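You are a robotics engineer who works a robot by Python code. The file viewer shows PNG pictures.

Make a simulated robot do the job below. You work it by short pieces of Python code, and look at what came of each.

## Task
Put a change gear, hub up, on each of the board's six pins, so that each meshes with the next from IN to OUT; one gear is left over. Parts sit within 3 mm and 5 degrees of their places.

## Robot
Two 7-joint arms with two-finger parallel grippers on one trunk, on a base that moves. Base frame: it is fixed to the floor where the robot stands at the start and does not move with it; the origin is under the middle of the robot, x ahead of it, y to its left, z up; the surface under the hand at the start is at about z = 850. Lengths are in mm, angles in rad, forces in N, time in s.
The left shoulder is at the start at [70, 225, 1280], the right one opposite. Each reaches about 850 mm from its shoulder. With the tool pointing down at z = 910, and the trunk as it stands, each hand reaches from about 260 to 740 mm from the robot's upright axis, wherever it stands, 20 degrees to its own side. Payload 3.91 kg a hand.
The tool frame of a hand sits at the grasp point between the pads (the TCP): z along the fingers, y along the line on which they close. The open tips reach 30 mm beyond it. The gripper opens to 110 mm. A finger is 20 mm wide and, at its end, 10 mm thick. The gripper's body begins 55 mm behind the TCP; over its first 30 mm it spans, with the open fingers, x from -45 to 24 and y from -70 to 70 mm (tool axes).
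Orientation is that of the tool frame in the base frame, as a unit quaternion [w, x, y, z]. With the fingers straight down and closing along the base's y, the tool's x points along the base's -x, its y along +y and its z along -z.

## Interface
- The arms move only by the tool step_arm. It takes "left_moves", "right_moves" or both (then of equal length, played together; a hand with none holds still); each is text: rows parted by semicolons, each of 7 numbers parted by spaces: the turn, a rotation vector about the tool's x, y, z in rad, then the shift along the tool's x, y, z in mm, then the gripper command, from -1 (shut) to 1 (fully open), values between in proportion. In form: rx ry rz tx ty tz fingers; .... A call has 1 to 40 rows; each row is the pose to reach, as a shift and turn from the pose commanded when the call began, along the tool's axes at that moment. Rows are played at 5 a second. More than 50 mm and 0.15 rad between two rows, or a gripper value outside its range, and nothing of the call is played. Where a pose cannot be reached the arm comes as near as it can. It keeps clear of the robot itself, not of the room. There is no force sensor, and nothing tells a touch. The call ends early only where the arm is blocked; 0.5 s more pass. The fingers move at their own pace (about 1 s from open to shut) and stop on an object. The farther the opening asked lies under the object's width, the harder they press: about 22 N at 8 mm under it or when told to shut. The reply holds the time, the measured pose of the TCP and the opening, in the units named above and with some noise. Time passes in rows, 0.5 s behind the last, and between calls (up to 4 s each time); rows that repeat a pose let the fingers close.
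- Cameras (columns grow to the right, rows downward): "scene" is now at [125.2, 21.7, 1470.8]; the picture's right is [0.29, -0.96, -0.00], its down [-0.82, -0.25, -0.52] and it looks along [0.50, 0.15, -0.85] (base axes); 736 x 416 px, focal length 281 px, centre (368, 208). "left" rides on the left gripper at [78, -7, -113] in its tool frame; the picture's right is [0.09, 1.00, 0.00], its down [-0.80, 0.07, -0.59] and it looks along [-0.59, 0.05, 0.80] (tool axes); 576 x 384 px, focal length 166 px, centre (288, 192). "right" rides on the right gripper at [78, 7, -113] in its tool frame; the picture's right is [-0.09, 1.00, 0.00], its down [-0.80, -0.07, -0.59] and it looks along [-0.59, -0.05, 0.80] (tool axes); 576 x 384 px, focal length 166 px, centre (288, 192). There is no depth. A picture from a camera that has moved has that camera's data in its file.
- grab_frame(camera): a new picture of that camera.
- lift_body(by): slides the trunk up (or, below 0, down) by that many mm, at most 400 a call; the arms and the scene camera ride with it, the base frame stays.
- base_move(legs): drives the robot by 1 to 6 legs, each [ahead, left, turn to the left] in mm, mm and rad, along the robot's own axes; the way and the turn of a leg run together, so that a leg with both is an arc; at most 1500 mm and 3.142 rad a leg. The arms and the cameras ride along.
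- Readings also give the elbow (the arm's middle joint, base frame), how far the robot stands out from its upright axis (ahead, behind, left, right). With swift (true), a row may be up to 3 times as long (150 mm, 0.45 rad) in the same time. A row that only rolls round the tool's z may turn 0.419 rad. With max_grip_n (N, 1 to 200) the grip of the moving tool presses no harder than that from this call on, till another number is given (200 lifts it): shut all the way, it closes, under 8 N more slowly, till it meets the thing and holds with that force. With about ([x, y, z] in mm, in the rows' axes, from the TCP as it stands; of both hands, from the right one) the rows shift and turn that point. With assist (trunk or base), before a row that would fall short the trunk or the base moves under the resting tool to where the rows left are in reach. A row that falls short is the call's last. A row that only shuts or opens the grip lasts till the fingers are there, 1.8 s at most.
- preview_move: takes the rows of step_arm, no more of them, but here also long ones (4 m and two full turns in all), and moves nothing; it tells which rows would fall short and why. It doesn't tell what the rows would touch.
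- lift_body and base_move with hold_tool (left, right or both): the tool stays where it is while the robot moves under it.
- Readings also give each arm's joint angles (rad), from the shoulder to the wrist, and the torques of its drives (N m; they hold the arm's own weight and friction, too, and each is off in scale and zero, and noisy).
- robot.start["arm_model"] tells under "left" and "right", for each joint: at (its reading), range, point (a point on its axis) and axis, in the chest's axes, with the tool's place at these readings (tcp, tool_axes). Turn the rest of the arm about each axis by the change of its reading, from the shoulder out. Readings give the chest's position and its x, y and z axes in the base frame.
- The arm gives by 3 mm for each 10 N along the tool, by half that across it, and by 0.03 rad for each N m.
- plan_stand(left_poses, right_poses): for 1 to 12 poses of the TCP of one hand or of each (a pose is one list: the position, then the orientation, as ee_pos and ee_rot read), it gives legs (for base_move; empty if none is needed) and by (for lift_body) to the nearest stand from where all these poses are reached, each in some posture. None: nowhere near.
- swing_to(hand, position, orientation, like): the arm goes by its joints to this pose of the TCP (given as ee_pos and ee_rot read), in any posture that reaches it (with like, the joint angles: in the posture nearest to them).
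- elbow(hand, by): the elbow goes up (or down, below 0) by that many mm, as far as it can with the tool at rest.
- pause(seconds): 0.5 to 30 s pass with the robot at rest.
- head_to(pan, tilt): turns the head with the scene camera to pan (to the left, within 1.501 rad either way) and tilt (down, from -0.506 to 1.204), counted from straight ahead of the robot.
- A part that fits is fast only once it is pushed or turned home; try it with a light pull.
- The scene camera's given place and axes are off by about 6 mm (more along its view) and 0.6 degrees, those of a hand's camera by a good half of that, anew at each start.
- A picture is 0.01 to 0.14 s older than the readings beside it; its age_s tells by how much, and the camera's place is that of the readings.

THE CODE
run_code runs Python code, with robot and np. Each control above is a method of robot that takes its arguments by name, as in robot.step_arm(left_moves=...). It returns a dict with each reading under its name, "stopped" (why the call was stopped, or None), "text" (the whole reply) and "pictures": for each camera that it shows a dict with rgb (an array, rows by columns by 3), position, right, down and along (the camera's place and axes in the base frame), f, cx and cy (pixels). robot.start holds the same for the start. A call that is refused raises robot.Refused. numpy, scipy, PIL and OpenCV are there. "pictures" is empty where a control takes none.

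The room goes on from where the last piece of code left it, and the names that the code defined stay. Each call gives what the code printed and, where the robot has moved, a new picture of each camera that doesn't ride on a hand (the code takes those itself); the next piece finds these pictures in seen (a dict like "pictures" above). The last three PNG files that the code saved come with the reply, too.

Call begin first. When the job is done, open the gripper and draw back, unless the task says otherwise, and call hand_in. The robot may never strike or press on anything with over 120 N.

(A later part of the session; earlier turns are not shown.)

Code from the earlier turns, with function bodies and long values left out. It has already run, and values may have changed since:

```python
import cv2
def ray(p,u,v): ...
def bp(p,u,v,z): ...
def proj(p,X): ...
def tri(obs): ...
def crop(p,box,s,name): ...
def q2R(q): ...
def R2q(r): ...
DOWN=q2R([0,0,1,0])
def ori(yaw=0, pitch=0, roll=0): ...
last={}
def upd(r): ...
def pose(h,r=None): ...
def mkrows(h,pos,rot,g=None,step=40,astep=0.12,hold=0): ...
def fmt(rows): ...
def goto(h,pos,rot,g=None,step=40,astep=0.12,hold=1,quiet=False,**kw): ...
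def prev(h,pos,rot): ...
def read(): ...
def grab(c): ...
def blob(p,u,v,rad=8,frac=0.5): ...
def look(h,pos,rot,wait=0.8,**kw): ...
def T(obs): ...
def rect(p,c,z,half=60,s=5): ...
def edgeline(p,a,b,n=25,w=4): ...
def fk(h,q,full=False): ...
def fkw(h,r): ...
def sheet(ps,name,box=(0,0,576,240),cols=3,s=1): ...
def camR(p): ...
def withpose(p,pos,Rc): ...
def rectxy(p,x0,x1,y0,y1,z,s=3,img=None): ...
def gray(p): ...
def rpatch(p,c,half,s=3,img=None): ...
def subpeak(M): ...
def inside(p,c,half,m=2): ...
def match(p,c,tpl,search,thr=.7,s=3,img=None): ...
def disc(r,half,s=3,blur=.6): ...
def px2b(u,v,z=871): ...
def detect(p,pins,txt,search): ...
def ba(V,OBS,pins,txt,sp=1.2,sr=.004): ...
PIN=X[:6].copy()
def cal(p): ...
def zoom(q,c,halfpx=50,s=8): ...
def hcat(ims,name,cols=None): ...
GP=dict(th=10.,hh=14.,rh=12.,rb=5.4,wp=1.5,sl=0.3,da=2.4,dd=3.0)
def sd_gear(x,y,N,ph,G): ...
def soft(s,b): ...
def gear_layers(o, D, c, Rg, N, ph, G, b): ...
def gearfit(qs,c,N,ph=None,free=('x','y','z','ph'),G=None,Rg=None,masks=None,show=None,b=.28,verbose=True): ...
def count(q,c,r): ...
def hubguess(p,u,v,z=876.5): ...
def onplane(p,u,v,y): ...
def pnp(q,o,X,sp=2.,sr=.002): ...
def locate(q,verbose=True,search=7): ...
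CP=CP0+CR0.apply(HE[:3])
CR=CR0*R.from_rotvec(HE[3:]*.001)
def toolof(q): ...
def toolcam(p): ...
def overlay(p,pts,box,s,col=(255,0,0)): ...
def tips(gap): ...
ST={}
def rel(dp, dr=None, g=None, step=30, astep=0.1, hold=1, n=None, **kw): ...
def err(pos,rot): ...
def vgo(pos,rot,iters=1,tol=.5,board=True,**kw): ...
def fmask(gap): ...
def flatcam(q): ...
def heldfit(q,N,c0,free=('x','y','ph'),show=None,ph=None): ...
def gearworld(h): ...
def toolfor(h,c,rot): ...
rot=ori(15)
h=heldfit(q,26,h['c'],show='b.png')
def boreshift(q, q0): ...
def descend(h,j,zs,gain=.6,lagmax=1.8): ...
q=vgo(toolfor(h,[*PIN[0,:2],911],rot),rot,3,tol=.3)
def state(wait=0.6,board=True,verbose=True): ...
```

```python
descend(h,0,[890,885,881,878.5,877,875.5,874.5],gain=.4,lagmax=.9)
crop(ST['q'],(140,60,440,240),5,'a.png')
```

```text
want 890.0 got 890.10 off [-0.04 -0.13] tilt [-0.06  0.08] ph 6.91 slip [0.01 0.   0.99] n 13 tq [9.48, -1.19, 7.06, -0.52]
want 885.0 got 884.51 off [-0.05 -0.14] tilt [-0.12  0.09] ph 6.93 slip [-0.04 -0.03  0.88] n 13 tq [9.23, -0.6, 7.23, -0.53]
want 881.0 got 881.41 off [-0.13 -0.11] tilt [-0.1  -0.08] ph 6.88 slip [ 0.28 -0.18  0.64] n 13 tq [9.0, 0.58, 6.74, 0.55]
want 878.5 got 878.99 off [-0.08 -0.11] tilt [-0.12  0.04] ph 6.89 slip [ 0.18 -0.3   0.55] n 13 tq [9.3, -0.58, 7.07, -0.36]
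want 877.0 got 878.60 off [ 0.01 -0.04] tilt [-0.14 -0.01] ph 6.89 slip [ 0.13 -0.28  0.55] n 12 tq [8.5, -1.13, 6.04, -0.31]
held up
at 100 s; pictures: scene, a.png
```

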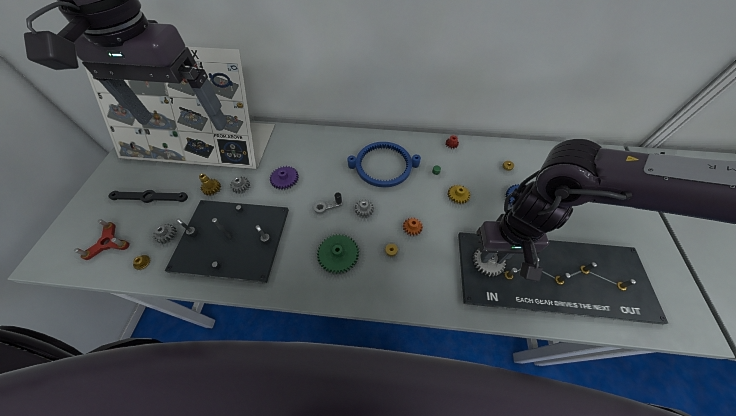

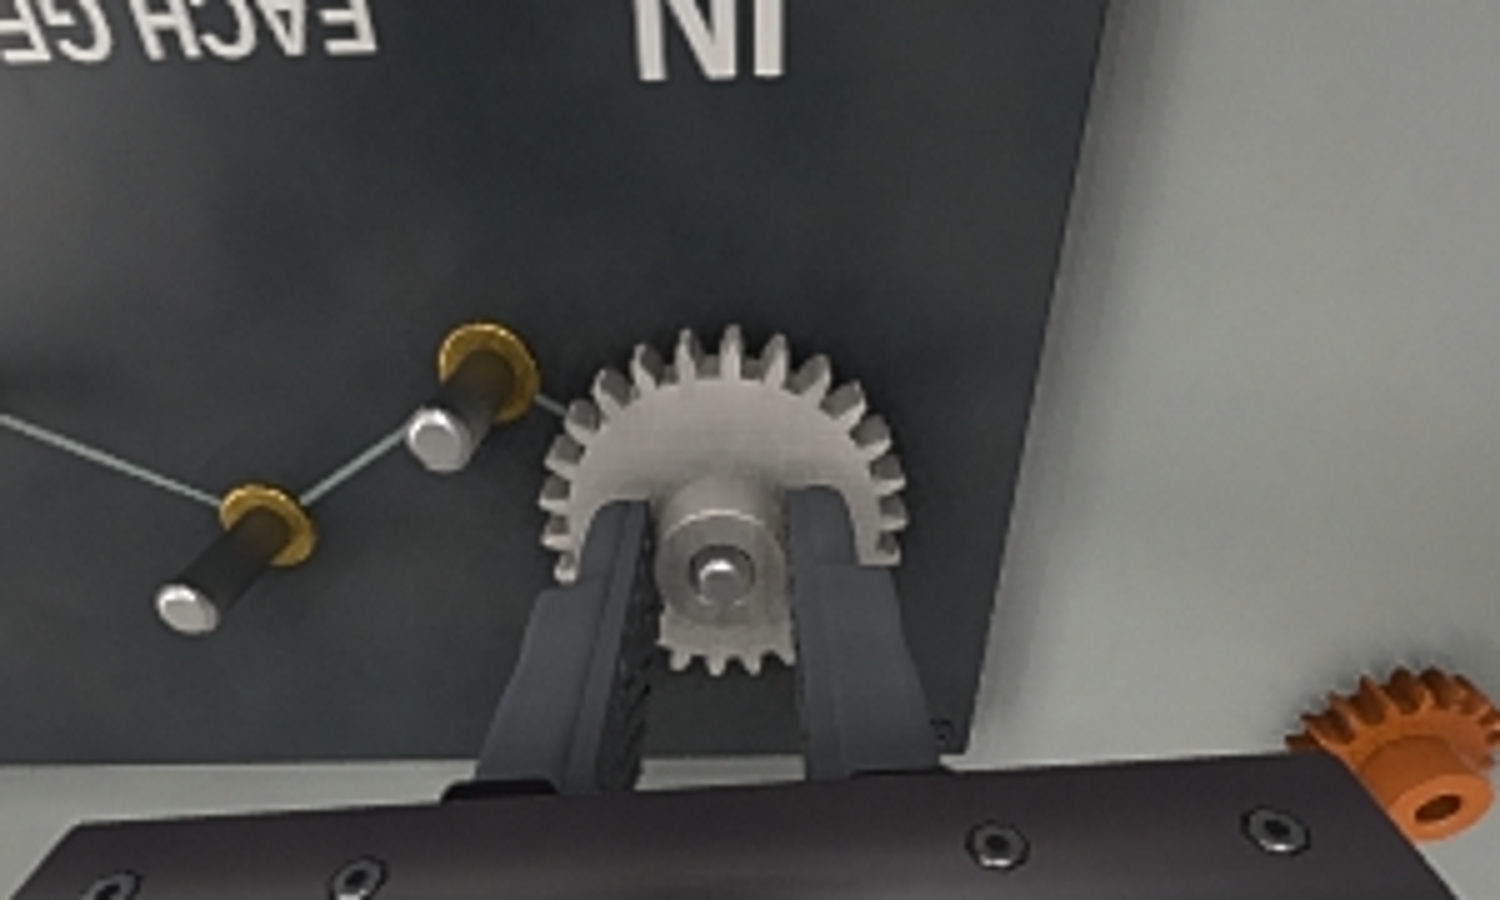

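```python
for i in range(2):
    rel([0,0,-1.2],n=2);state(verbose=False);print(gearworld(h)[0]-PIN[0]+[0,0,897],last['right_joint torques'])
rel([0,0,3],n=2);state(verbose=False);print(gearworld(h)[0]-PIN[0]+[0,0,897],last['right_joint torques'])
rel([0,0,0],g=-0.25,hold=3);state(verbose=False);print(ST['p'],last['right_finger_gap'])
rel([0,0,45],step=15);q1=state()
USEP=[1,2,3,4,5]
rel([0,-70,0]);q2=state()
G0=gearfit([q1,q2],[*PIN[0,:2],878.6],26,masks=[fmask(41),fmask(41)],show='b.png')
gearfit([q1,q2],G0['c'],26,G0['ph'],masks=[fmask(41),fmask(41)],free=('x','y','z','ph','th','hh'))
crop(q2,(140,60,440,240),5,'a.png')
```

```text
[  0.00585929  -0.03303826 878.54997716] [7.78, -0.56, 5.51, -0.11, -0.01, -0.51, 0.0]
[  0.03849826  -0.02735507 878.54833099] [7.07, -1.31, 4.42, -0.21, 0.08, -0.54, 0.05]
[  0.03917607  -0.04437558 878.58013996] [8.14, -0.63, 5.89, 0.06, -0.16, -0.45, 0.03]
[407.07527701  -6.88666199 909.14210792] 40.9
  locate: pins [1, 2, 3, 4] n 15 shift [-0.85  1.34 -0.45] rot [0.9 1.3 1.5] rms 0.06
  locate: pins [1, 3, 4, 5] n 17 shift [ 0.62 -0.39  0.26] rot [ 1.7 -0.1  0.4] rms 0.05
N 26 {'x': 407.61, 'y': -6.73, 'z': 878.14, 'ph': 6.8, 'rms': 13.27} last 0.002
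N 26 {'x': 407.63, 'y': -6.72, 'z': 878.16, 'ph': 6.8, 'th': 10.92, 'hh': 14.27, 'rms': 13.26} last 0.006
at 110 s; pictures: scene, b.png, a.png
```

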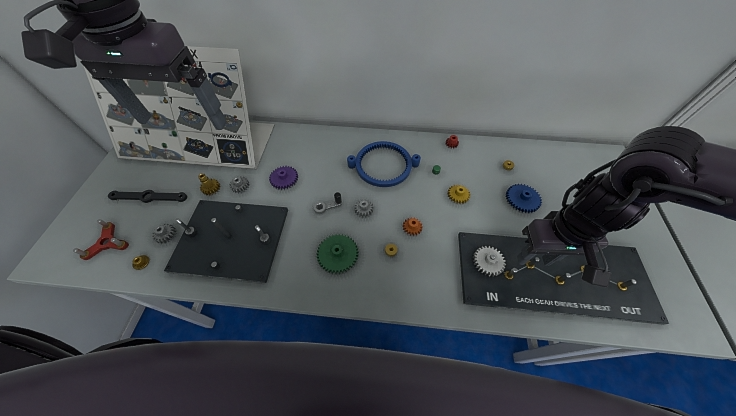

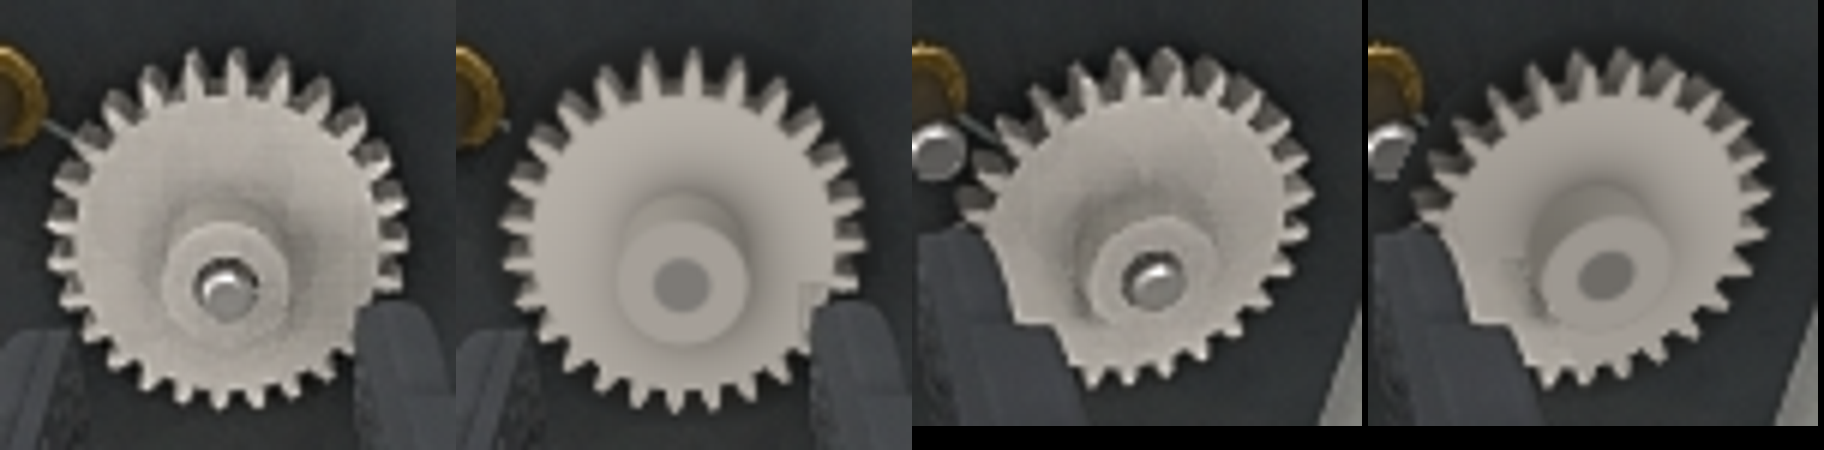

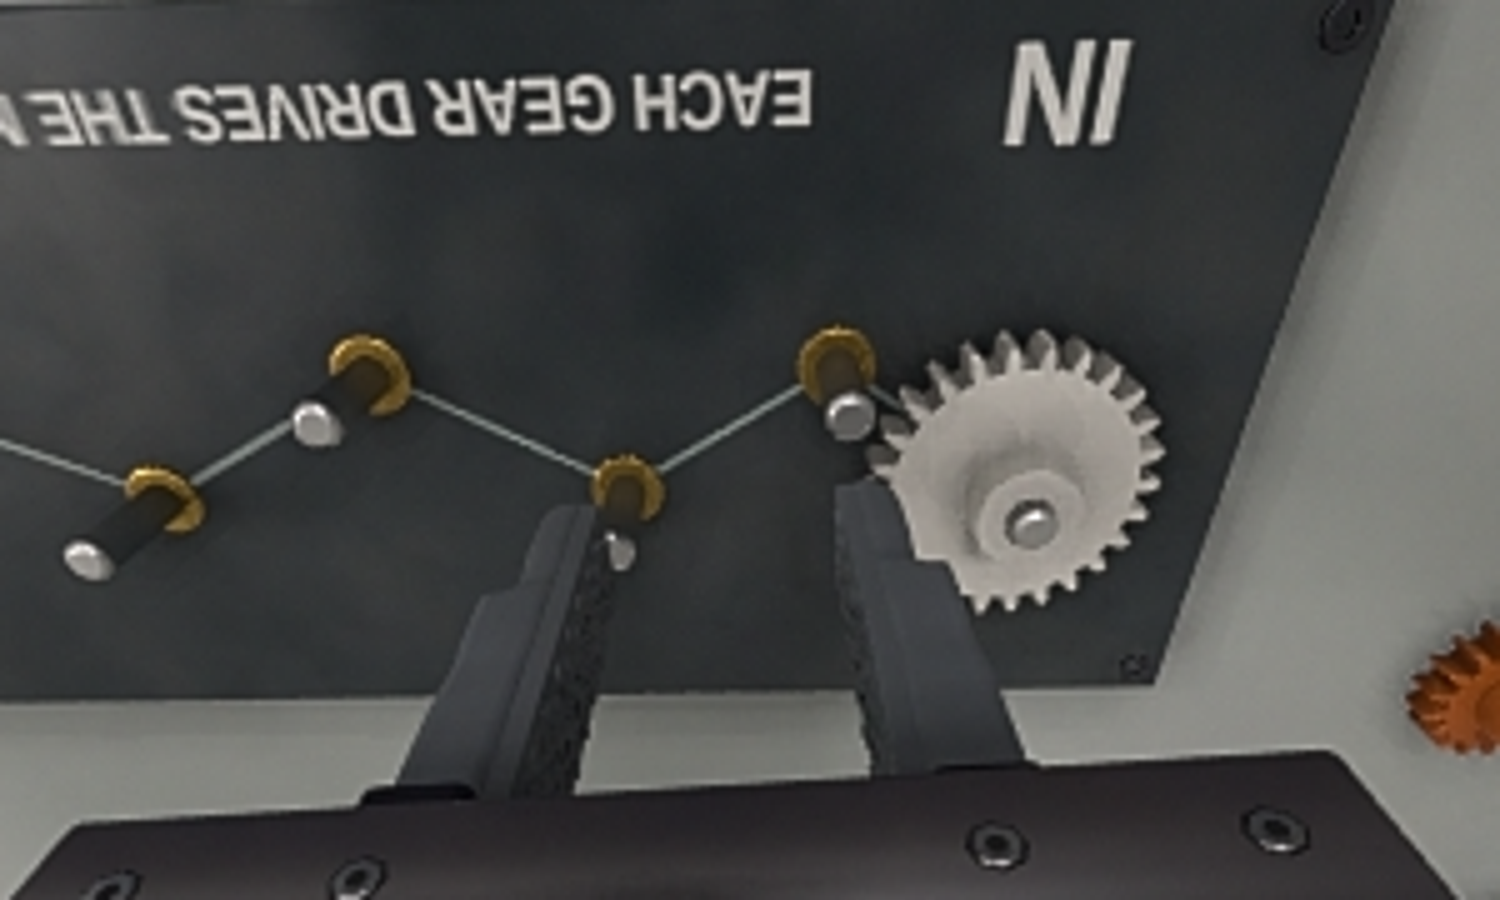

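```python
GP['th']=11.5
ZS=878.4
an=np.radians(11);NV=np.array([np.cos(an),np.sin(an),0]);TV=np.array([-np.sin(an),np.cos(an),0])
nt=lambda X:np.round([X@NV,X@TV,X[2]],1)
tn=lambda n,t,z:n*NV+t*TV+np.array([0,0,z])
S=grab('scene')
print('feet',nt(bp(S,515,358,0)),nt(bp(S,212,326,0)),'edge',nt(bp(S,400,322,850)))
rel([0,0,60]);
r=upd(robot.base_move(legs=[[100,0,0]]));print(r['stopped'],r['robot x, y, heading'])
state(board=False)
print(prev('right',tn(690,-32,985),ori(11,-20)))
print(prev('right',tn(788,-32,900),ori(11,-20)))
q=vgo(tn(690,-32,985),ori(11,-20),board=False)
crop(q,(0,0,576,260),3,'a.png');RQ=[q];print(last['right_joint angles'],last['chest position'])
```

```text
feet [ 310.5 -513.     0. ] [305.3 949.    0. ] edge [250.2 101.5 850. ]
None [68.2, 167.0, 0.19]
every row is in reach
every row is in reach
  tool [685.45 100.9  986.21] err [2.03 0.65 1.21] [-0.2  -0.03  0.02] read [686.3, 100.1, 986.6] n None
[1.74, 0.637, -1.991, 1.583, -1.044, -0.155, 2.506] [72.4, 167.5, 1292.1]
at 117 s; pictures: scene, a.png
```

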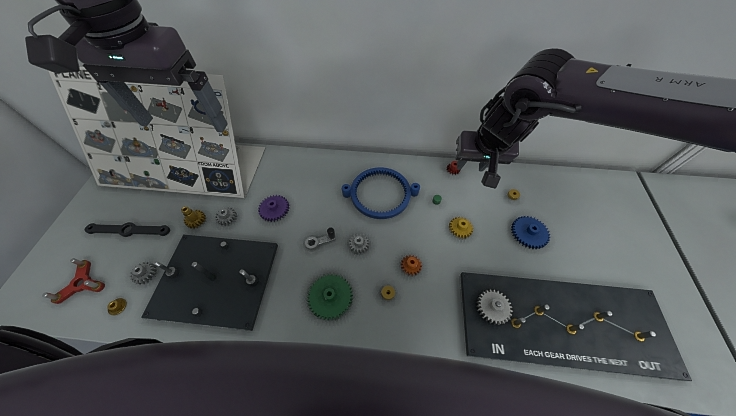

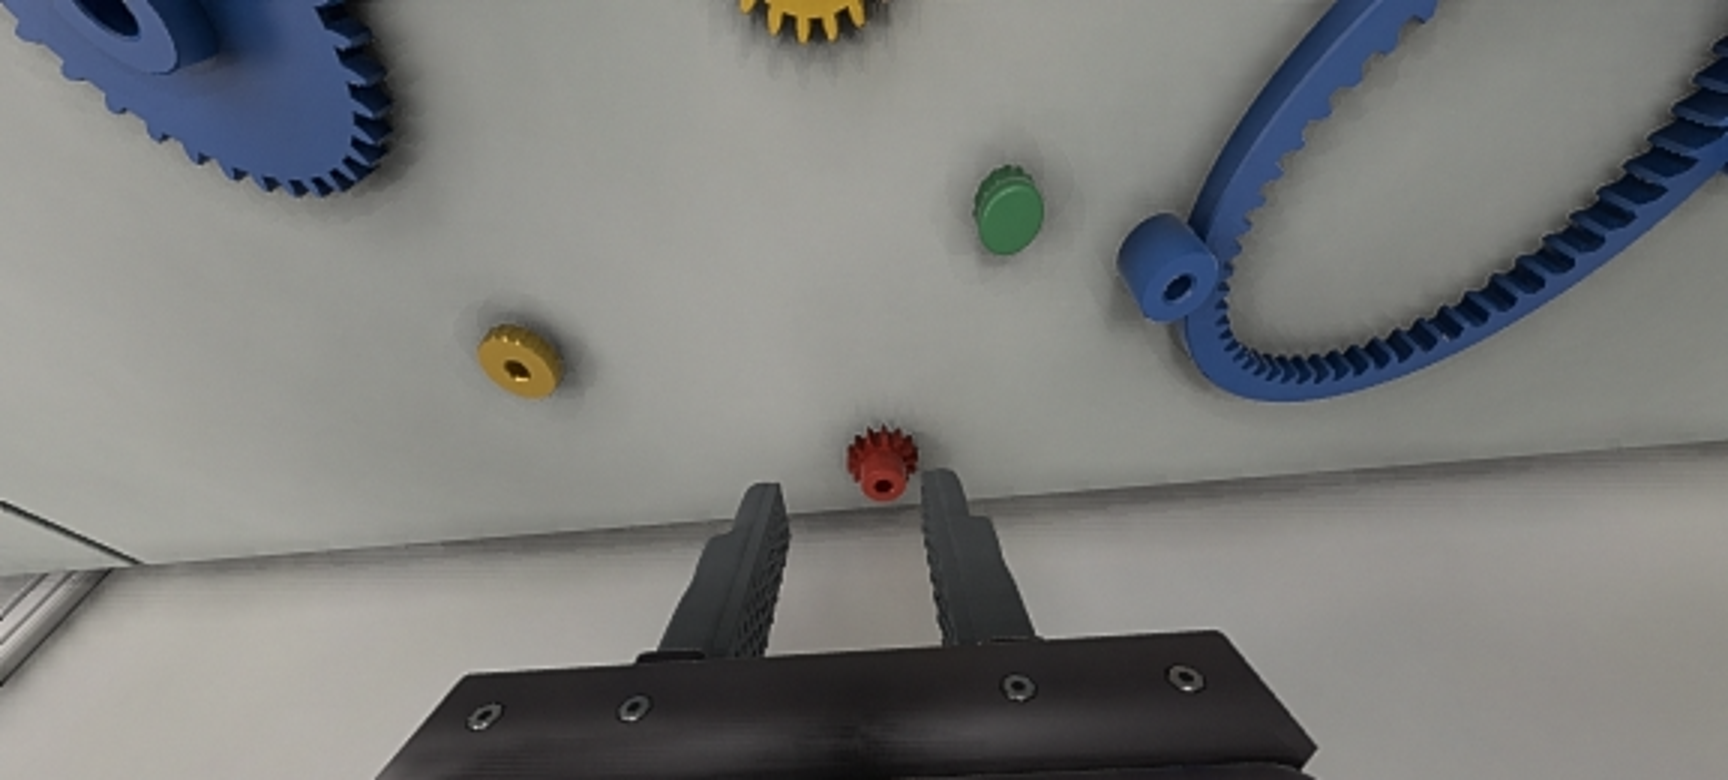

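```python
cr_=hubguess(q,883/3,486/3);print(nt(cr_))
print('edge',nt(bp(q,850/3,510/3,850.3)),nt(bp(q,400/3,544/3,850.3)),nt(bp(q,1500/3,458/3,850.3)))
RG=gearfit(q,cr_,14,free=('x','y','ph'),masks=fmask(41))
q=vgo(tn(745,-25,945),ori(11,-20),board=False);RQ.append(q)
RG=gearfit(q,RG['c'],14,free=('x','y','ph'),masks=fmask(41))
RG2=gearfit(RQ,RG['c'],14,masks=[fmask(41)]*2,free=('x','y','z','ph','hh','rh'),show='b.png');print(nt(RG['c']),nt(RG2['c']))
crop(q,(0,0,576,260),3,'a.png')
```

```text
[782.4 -23.3 862.3]
edge [830.  -45.8 850.3] [ 831.3 -353.6  850.3] [825.7 341.7 850.3]
N 14 {'x': 772.64, 'y': 127.11, 'ph': 4.75, 'rms': 8.42} last 0.003
  tool [734.08 116.43 944.56] err [-2.01 -1.19 -0.44] [-0.25 -0.06  0.12] read [735.3, 116.4, 946.4] n None
N 14 {'x': 771.14, 'y': 126.07, 'ph': 4.15, 'rms': 8.65} last 0.019
N 14 {'x': 771.29, 'y': 126.3, 'z': 862.42, 'ph': 4.53, 'hh': 14.57, 'rh': 11.3, 'rms': 9.94} last 0.081
[781.  -23.4 862.3] [781.2 -23.2 862.4]
at 119 s; pictures: scene, b.png, a.png
```

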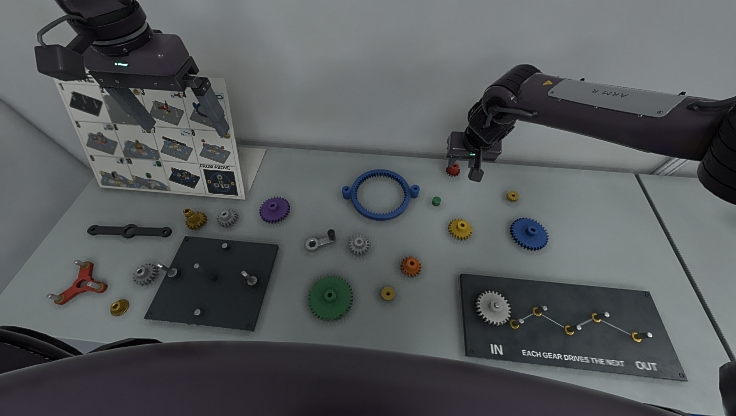

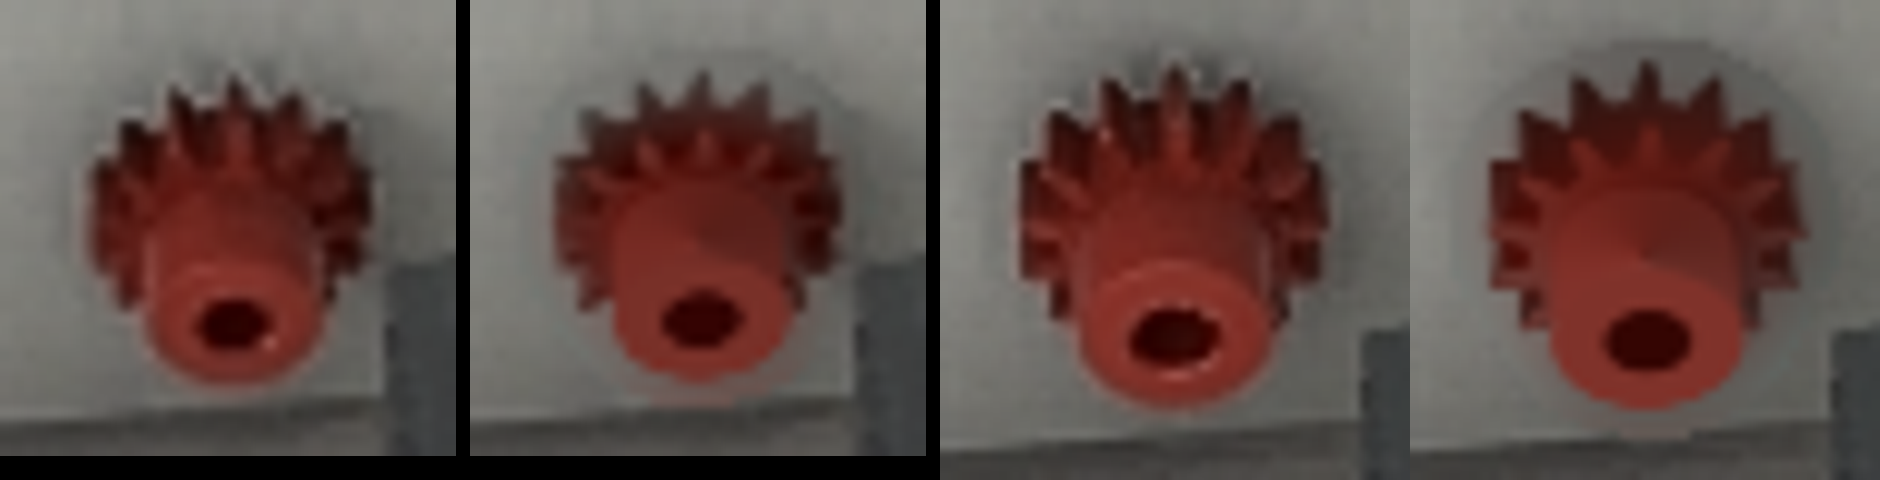

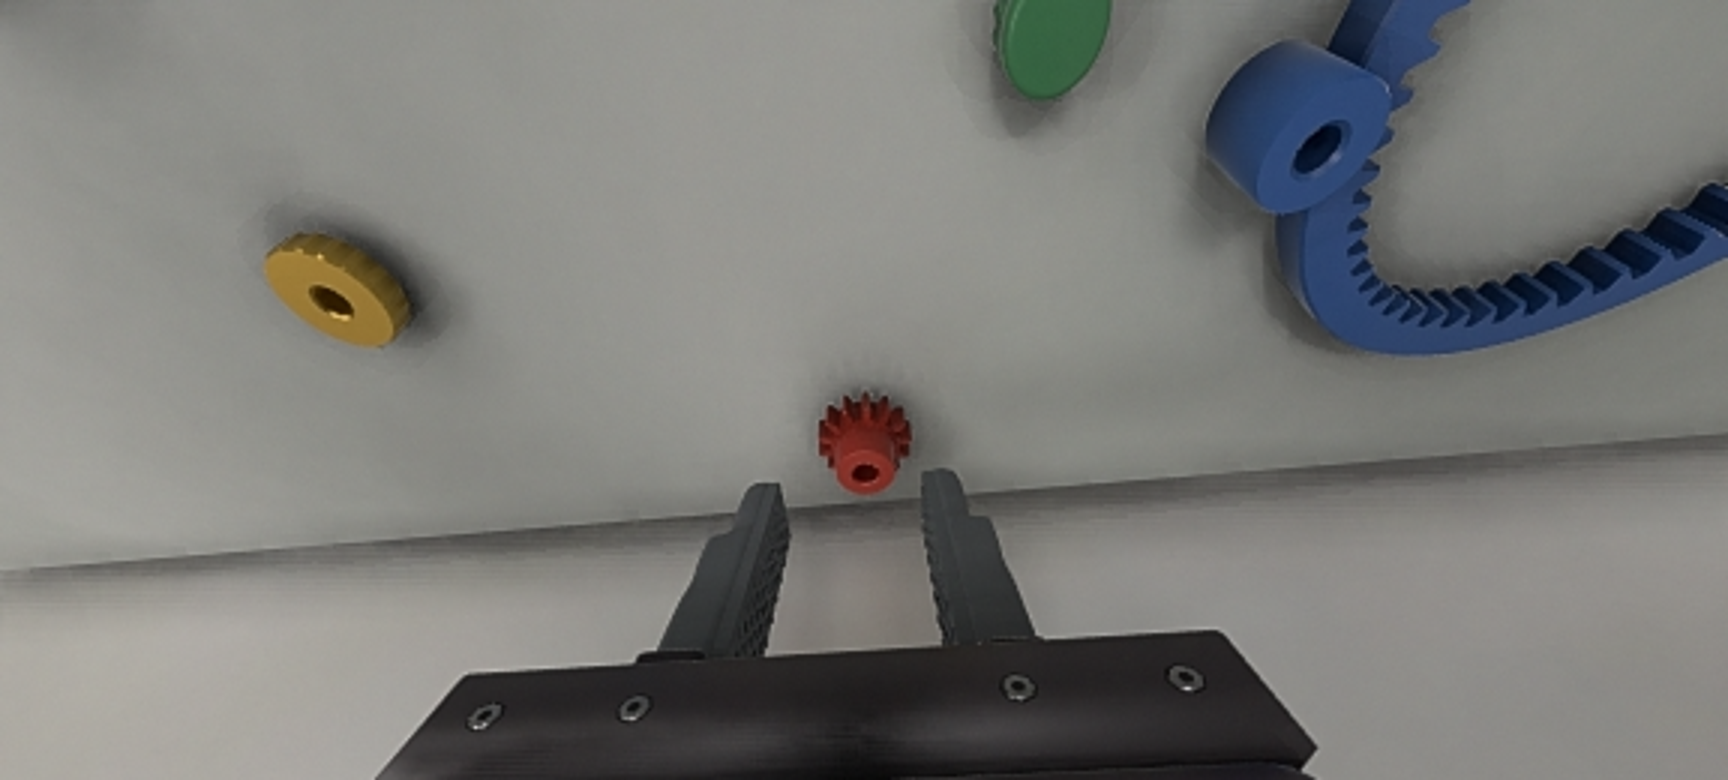

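```python
rot=ori(11,-15);zt=rot.apply([0,0,1])
def tipgoal(c,up): return np.array([c[0],c[1],862.3+up])-30*zt
c=RG2['c']
print(prev('right',tipgoal(c,5),rot))
q=vgo(tipgoal(c,28),rot,board=False)
RG=gearfit(q,c,14,free=('x','y','ph'),masks=fmask(41))
q=vgo(tipgoal(RG['c'],10),rot,board=False,step=10)
RG=gearfit(q,c,14,free=('x','y','ph'),masks=fmask(41));gearfit(q,c,14,masks=fmask(41))
print(ST['R'].inv().apply(RG['c']-ST['p']),last['right_joint angles'])
crop(q,(140,60,440,240),5,'a.png')
```

```text
every row is in reach
  tool [763.   126.98 920.69] err [-0.66  2.16  1.41] [ 0.31  0.01 -0.24] read [763.3, 125.7, 920.1] n None
N 14 {'x': 772.38, 'y': 127.85, 'ph': 4.51, 'rms': 8.1} last 0.004
  tool [766.2  125.08 900.23] err [ 1.44 -1.28 -1.05] [0.21 0.08 0.13] read [765.5, 124.1, 899.9] n None
N 14 {'x': 772.29, 'y': 126.82, 'ph': 4.76, 'rms': 8.42} last 0.011
N 14 {'x': 773.29, 'y': 126.88, 'z': 861.26, 'ph': 4.56, 'rms': 8.29} last 0.004
[ 3.6686519   0.38610206 38.15848193] [1.482, 0.271, -2.021, 0.838, -0.935, 0.086, 2.244]
at 122 s; pictures: scene, a.png
```

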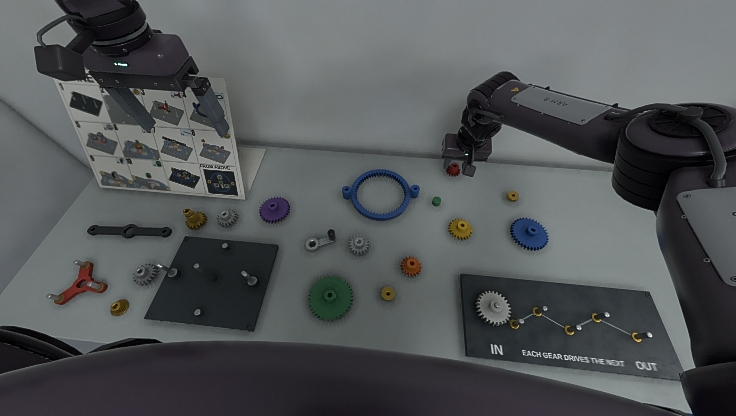

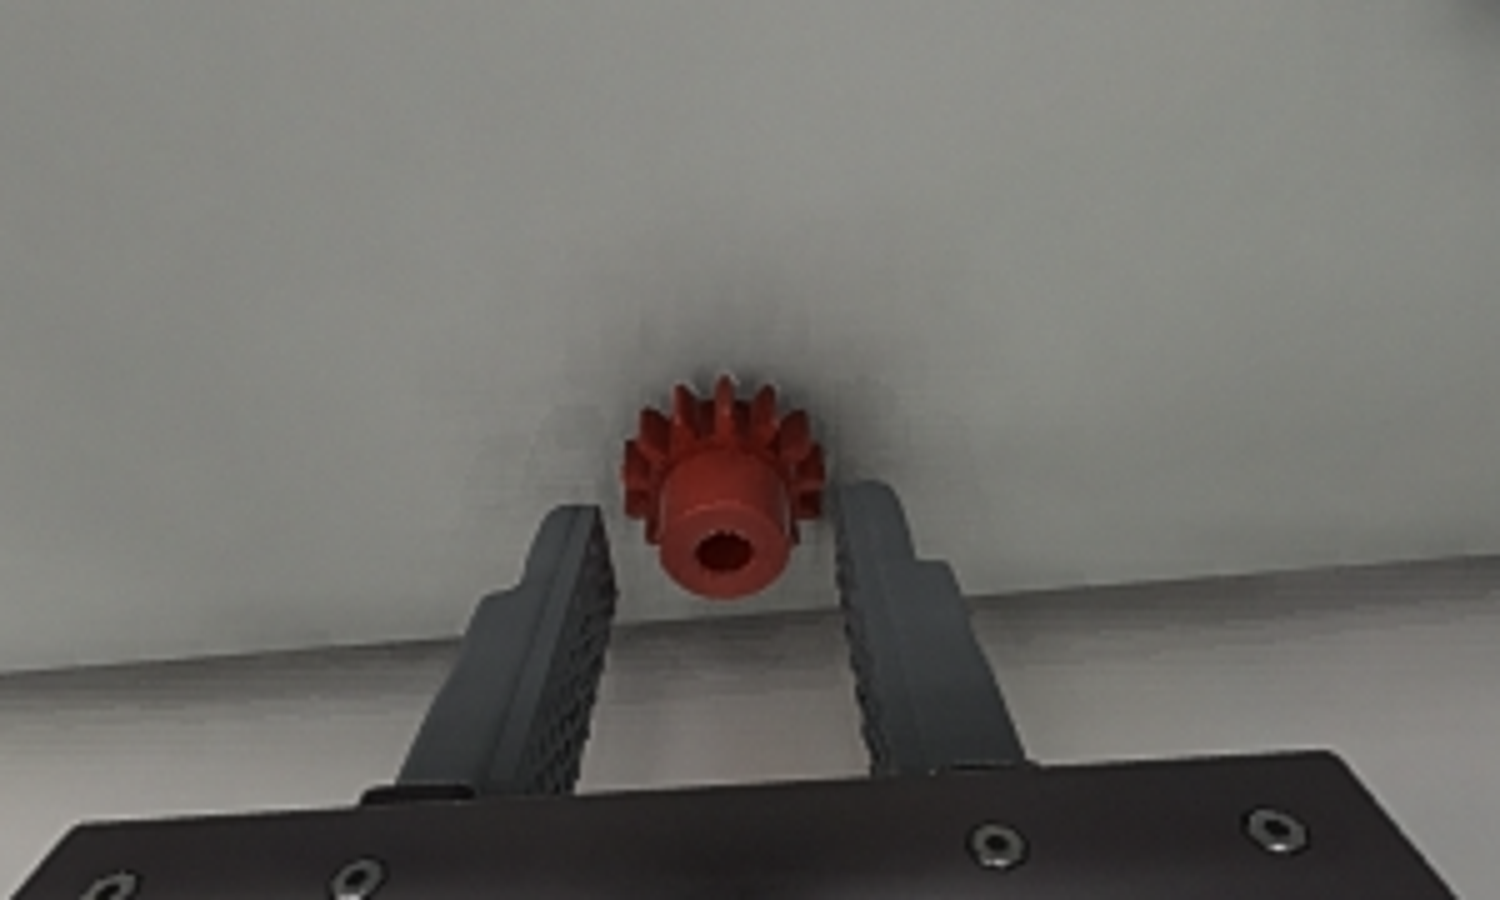

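```python
q=vgo(tipgoal(RG['c'],5.5),rot,board=False,step=10)
r=rel([0,0,0],g=-1,hold=4);print(r['right_finger_gap'])
q=state(board=False);zg=[ST['p'][2],last['right_ee_pos'][2]];print(zg)
RG=gearfit(q,RG['c'],14,free=('x','y','ph'),masks=fmask(23))
rel([0,0,25],step=10);rel(tn(-110,0,70));q=state(board=False);print(last['right_finger_gap'],nt(ST['p']))
crop(q,(140,60,440,240),5,'a.png')
```

```text
tool [764.32 124.05 896.28] err [-0.34 -1.29 -0.5 ] [-0.44  0.03 -0.  ] read [764.8, 123.8, 895.2] n None
22.7
[np.float64(896.4909715509218), 895.4]
N 14 {'x': 771.66, 'y': 124.97, 'ph': 4.76, 'rms': 7.86} last 0.003
22.7 [664.5 -24.  990.9]
at 129 s; pictures: scene, a.png
```

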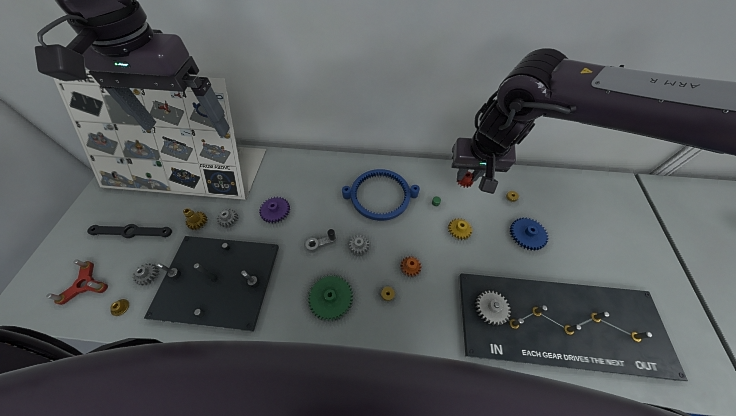

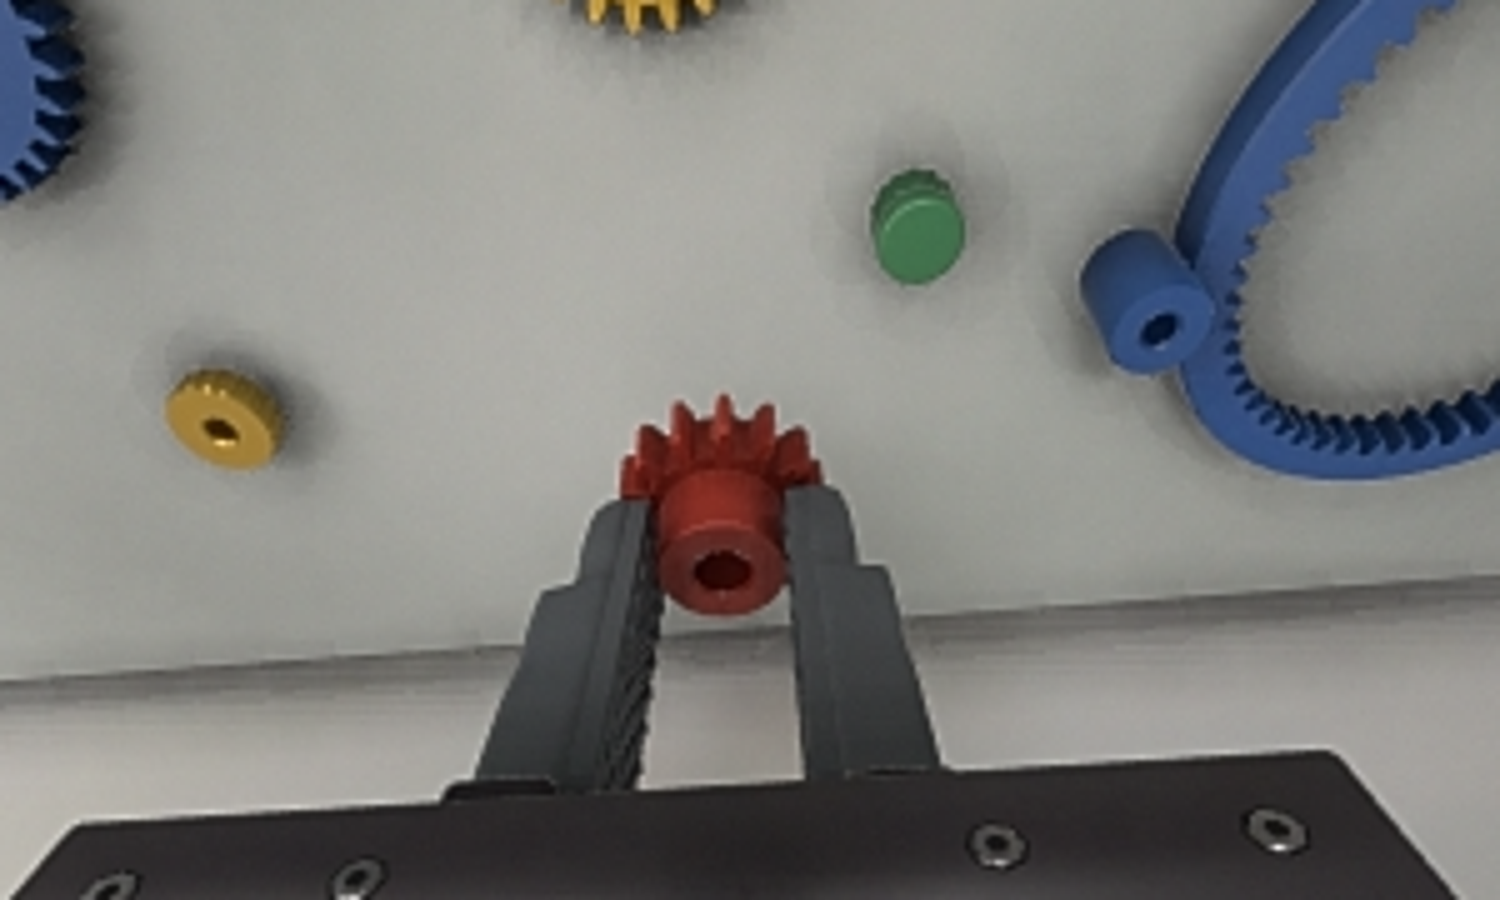

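```python
r=upd(robot.base_move(legs=[[-100,0,0]]));print(r['stopped'],r['robot x, y, heading'])
state(board=False)
rot=ori(30,-15);zt=rot.apply([0,0,1]);cs=tn(365,42,862.3)
print(prev('right',tipgoal(cs,60),rot),prev('right',tipgoal(cs,4),rot))
q=vgo(tipgoal(cs,70),rot,board=False);print(last['right_joint angles'])
q=state()
q=vgo(tipgoal(cs,15),rot,step=15)
crop(q,(0,0,576,260),3,'a.png');print(last['right_joint angles'])
```

```text
None [-30.2, 150.2, 0.193]
every row is in reach every row is in reach
  tool [343.59 106.35 962.24] err [ 0.04 -0.64  0.96] [-0.12  0.24 -0.1 ] read [343.3, 106.1, 962.5] n None
[1.677, 0.693, -2.014, 2.29, -1.133, -0.424, 2.758]
  locate: pins [1, 2] n 3 shift [0.08 0.84 0.03] rot [ 0.4  0.2 -0.6] rms 0.02
  tool [343.49 107.24 905.73] err [-0.07  0.25 -0.55] [-0.09 -0.23 -0.14] read [343.7, 106.7, 905.6] n 2
[1.536, 0.67, -2.084, 2.182, -1.0, -0.559, 2.628]
at 137 s; pictures: scene, a.png
```

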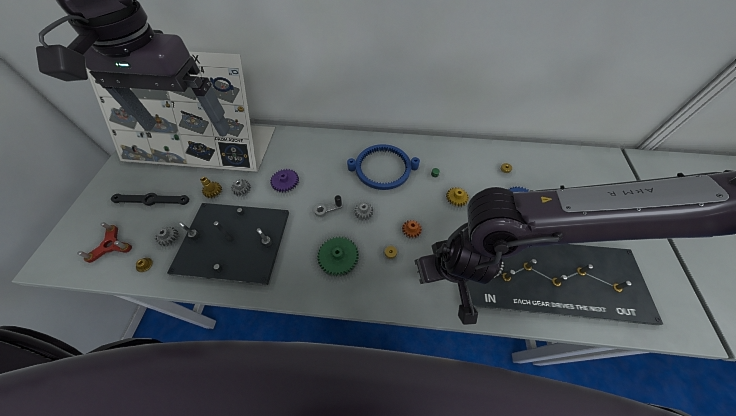

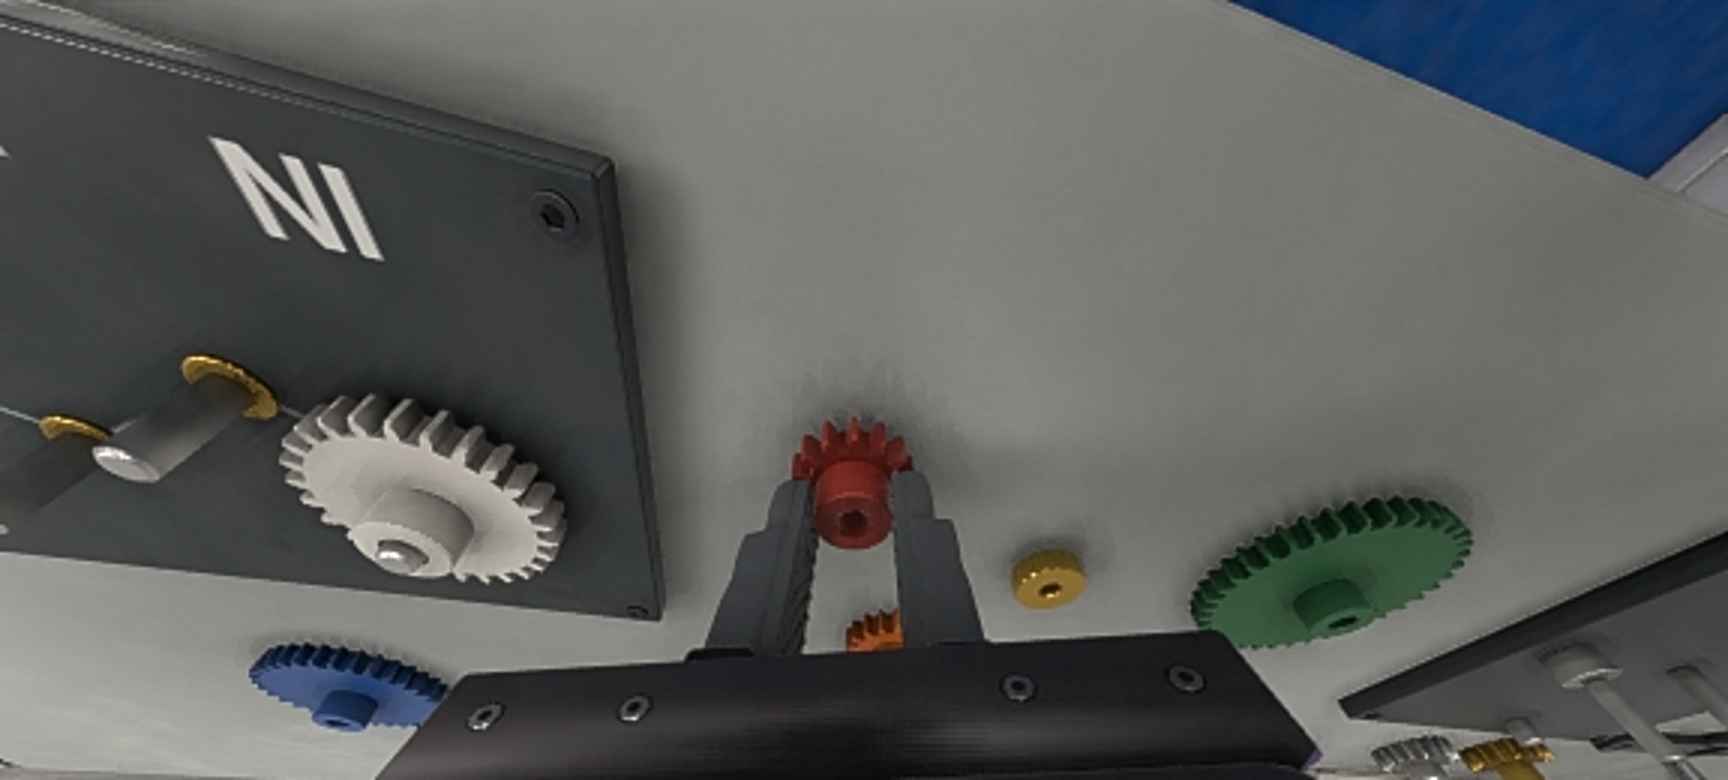

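```python
rel([0,0,896.0-ST['p'][2]],n=3);state();print(ST['p'],last['right_joint torques'])
rel([0,0,0],g=-0.25,hold=4);rel([0,0,35],step=12);state(board=False)
def pick(c,N,yaw,board=True,up=32.6):
    rot=ori(yaw);c=np.array([c[0],c[1],862.35])
    q=vgo(c+[0,0,up+28],rot,board=board);gp=last['right_finger_gap']
    g=gearfit(q,c,N,free=('x','y','ph'),masks=fmask(gp));gearfit(q,g['c'],N,g['ph'],masks=fmask(gp))
    q=vgo(g['c']+[0,0,up+6],rot,board=board,step=12)
    g=gearfit(q,g['c'],N,free=('x','y','ph'),masks=fmask(gp));g2=gearfit(q,g['c'],N,g['ph'],masks=fmask(gp))
    q=vgo(g['c']+[0,0,up],rot,board=board,step=6)
    g=gearfit(q,g['c'],N,free=('x','y','ph'),masks=fmask(gp));g2=gearfit(q,g['c'],N,g['ph'],masks=fmask(gp),show='b.png')
    print('in tool',ST['R'].inv().apply(g['c']-ST['p']).round(2),'by size',ST['R'].inv().apply(g2['c']-ST['p']).round(2),last['right_joint angles'])
    return g
g=pick(cs,14,30)
crop(ST['q'],(140,60,440,240),5,'a.png')
```

```text
locate: pins [1] n 2 shift [0.58 1.03 0.19] rot [ 0.1 -0.2 -0.4] rms 0.0
[343.8139277  107.45591952 896.27282627] [7.81, -0.07, 5.86, 3.83, 0.07, -0.08, 0.04]
  tool [350.93 112.52 923.7 ] err [0.65 1.65 0.75] [ 0.09  0.06 -0.07] read [350.2, 111.1, 924.8] n 5
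N 14 {'x': 350.13, 'y': 110.72, 'ph': 23.33, 'rms': 7.62} last 0.009
N 14 {'x': 351.96, 'y': 111.33, 'z': 858.0, 'ph': 23.11, 'rms': 7.18} last 0.0
  tool [351.15 110.51 900.49] err [ 1.01 -0.21 -0.46] [ 0.1  -0.03 -0.14] read [350.7, 109.5, 900.6] n 2
N 14 {'x': 350.25, 'y': 110.94, 'ph': 23.66, 'rms': 8.9} last 0.004
N 14 {'x': 352.35, 'y': 111.59, 'z': 858.15, 'ph': 22.88, 'rms': 8.35} last 0.014
  tool [349.53 111.28 894.81] err [-0.72  0.34 -0.14] [-0.04  0.06  0.46] read [350.1, 111.6, 895.7] n 2
N 14 {'x': 349.85, 'y': 110.81, 'ph': 23.81, 'rms': 8.18} last 0.003
N 14 {'x': 351.86, 'y': 111.5, 'z': 858.54, 'ph': 23.13, 'rms': 7.91} last 0.042
in tool [-0.08 -0.56 32.46] by size [-2.17 -0.99 36.27] [1.531, 0.552, -2.028, 1.977, -1.136, -0.216, 2.615]
at 146 s; pictures: scene, b.png, a.png
```

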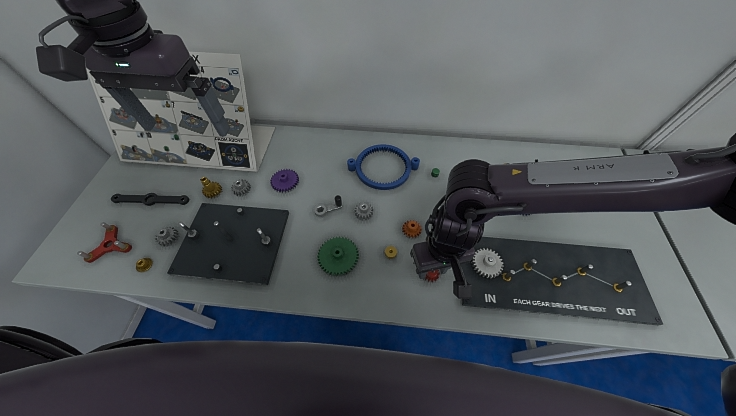

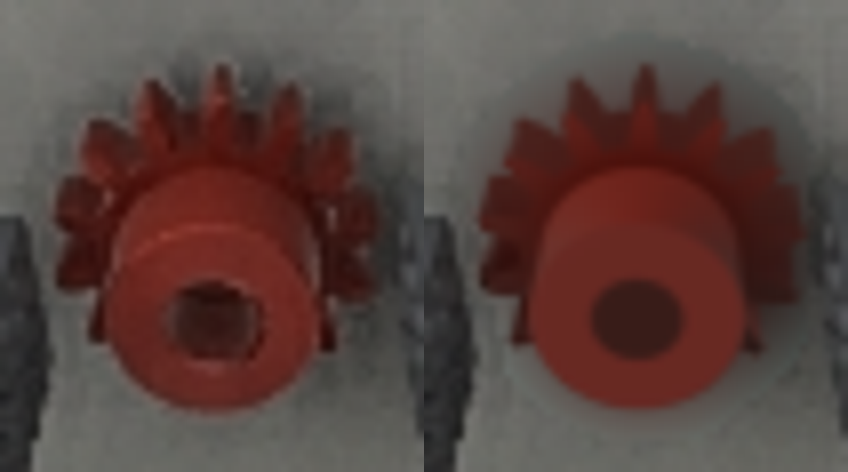

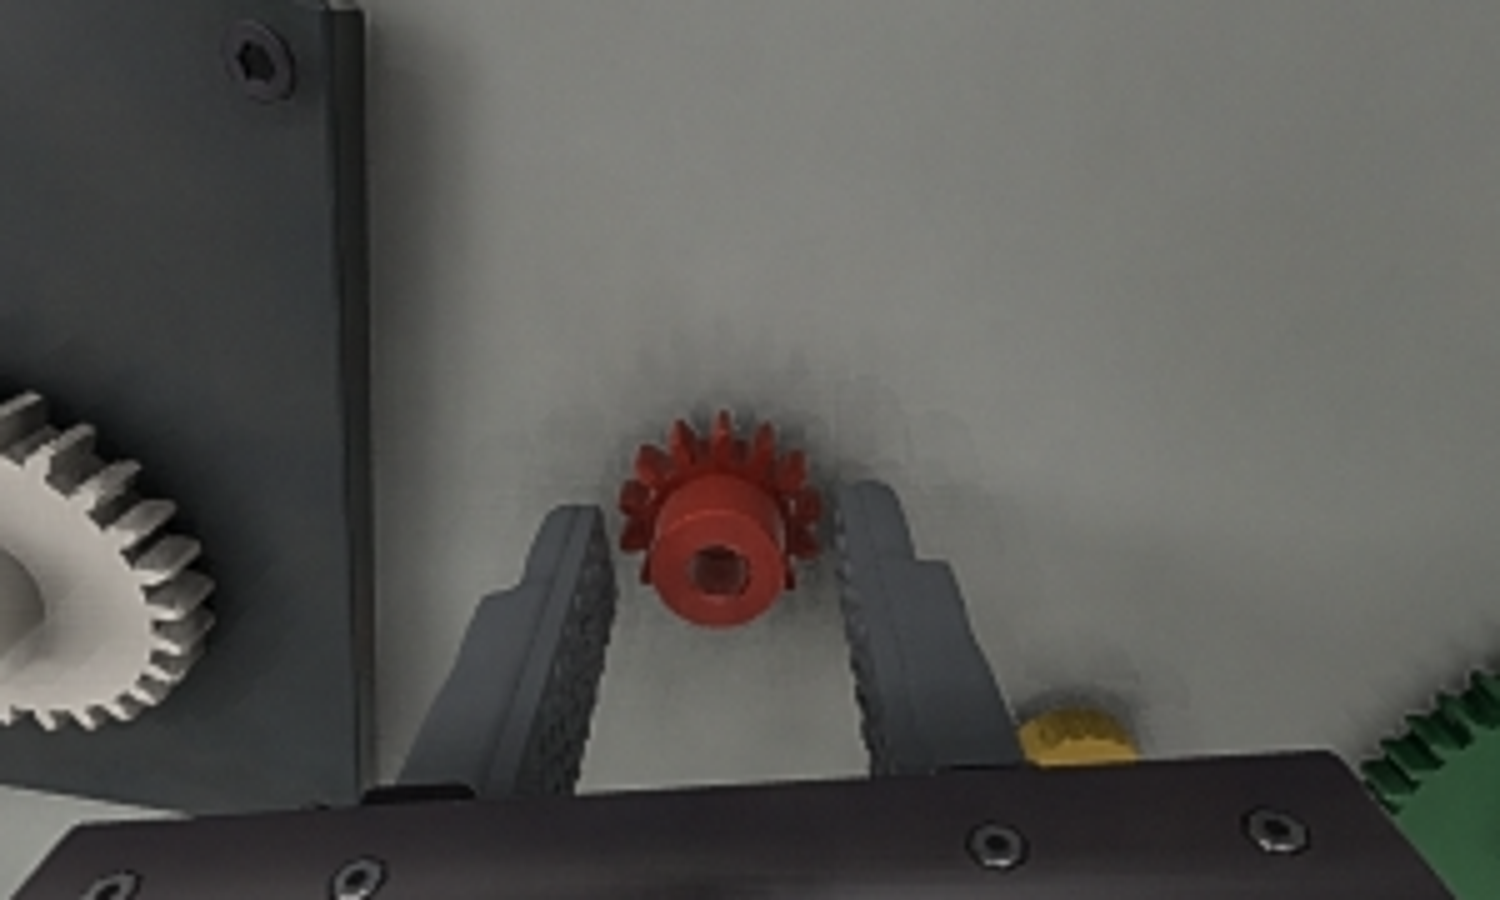

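```python
FREE=('x','y','ph','da','dd','rh','rb','wp')
def close(g,N,board=True,lift=65):
    r=rel([0,0,0],g=-1,hold=4);q=state(board=board);gp=last['right_finger_gap']
    z=862.35-ST['p'][2];print('gap',gp,'z in hand',round(z,2),'by reading',round(862.35-last['right_ee_pos'][2],2))
    h0=heldfit(q,N,(0,0,z))
    rel([0,0,20],step=10);rel([0,0,lift-20]);q=state(board=board)
    h=heldfit(q,N,h0['c']);h2=heldfit(q,N,h['c'],FREE,show='b.png',ph=h['ph']);print('gap',last['right_finger_gap'])
    return h2
NS=[26,14,34,18,38,22]
def meshphase(j,pha):
    d=PIN[j]-PIN[j-1];th=np.arctan2(d[1],d[0]);fa=(pha-th)*NS[j-1]/2/np.pi
    return (th+np.pi+(0.5-fa)*2*np.pi/NS[j])%(2*np.pi/NS[j])
def yawfor(h,j,pha,near):
    pt=360/NS[j];y=np.degrees(meshphase(j,pha)-h['ph']);return near+((y-near+pt/2)%pt-pt/2)
def meshgap(j,pha,phb):
    pt=2*np.pi/NS[j];return ((phb-meshphase(j,pha)+pt/2)%pt-pt/2)*1.25*NS[j]
h=close(g,14)
yaw=yawfor(h,1,G0['ph'],18);print('yaw',yaw);rot=ori(yaw)
USEP=[2,3,4,5]
q=vgo(toolfor(h,[*PIN[1,:2],927],rot),rot,2)
h=heldfit(q,14,h['c'],FREE,ph=h['ph'])
crop(q,(140,60,440,240),5,'a.png');print(last['right_joint angles'])
```

```text
locate: pins [1] n 2 shift [0.72 1.14 0.05] rot [ 0.1 -0.3 -0.5] rms 0.01
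gap 22.9 z in hand -33.17 by reading -33.85
N 14 {'x': 0.45, 'y': -0.0, 'ph': 18.83, 'rms': 7.42} last 0.003
  locate: pins [1, 2] n 7 shift [ 1.23 -0.27  0.16] rot [0.4 0.2 1.2] rms 0.05
N 14 {'x': 0.56, 'y': -0.18, 'ph': 18.28, 'rms': 8.77} last 0.014
N 14 {'x': 0.55, 'y': -0.21, 'ph': 18.14, 'da': 1.95, 'dd': 3.13, 'rh': 11.36, 'rb': 5.3, 'wp': 1.24, 'rms': 6.55} last 0.006
gap 22.9
yaw 26.650031772769793
  tool [388.79 -53.58 959.73] err [-0.52  0.28 -0.45] [ 0.   -0.15  0.06] read [389.7, -53.5, 959.3] n 16
  tool [388.98 -53.79 960.39] err [-0.33  0.07  0.22] [ 0.01 -0.16  0.05] read [389.9, -53.8, 959.9] n 16
N 14 {'x': 0.36, 'y': -0.18, 'ph': 19.38, 'da': 3.41, 'dd': 2.91, 'rh': 11.56, 'rb': 5.25, 'wp': 1.89, 'rms': 12.22} last 0.09
[1.689, 1.175, -1.986, 2.129, -1.283, -0.126, 2.224]
at 155 s; pictures: scene, b.png, a.png
```

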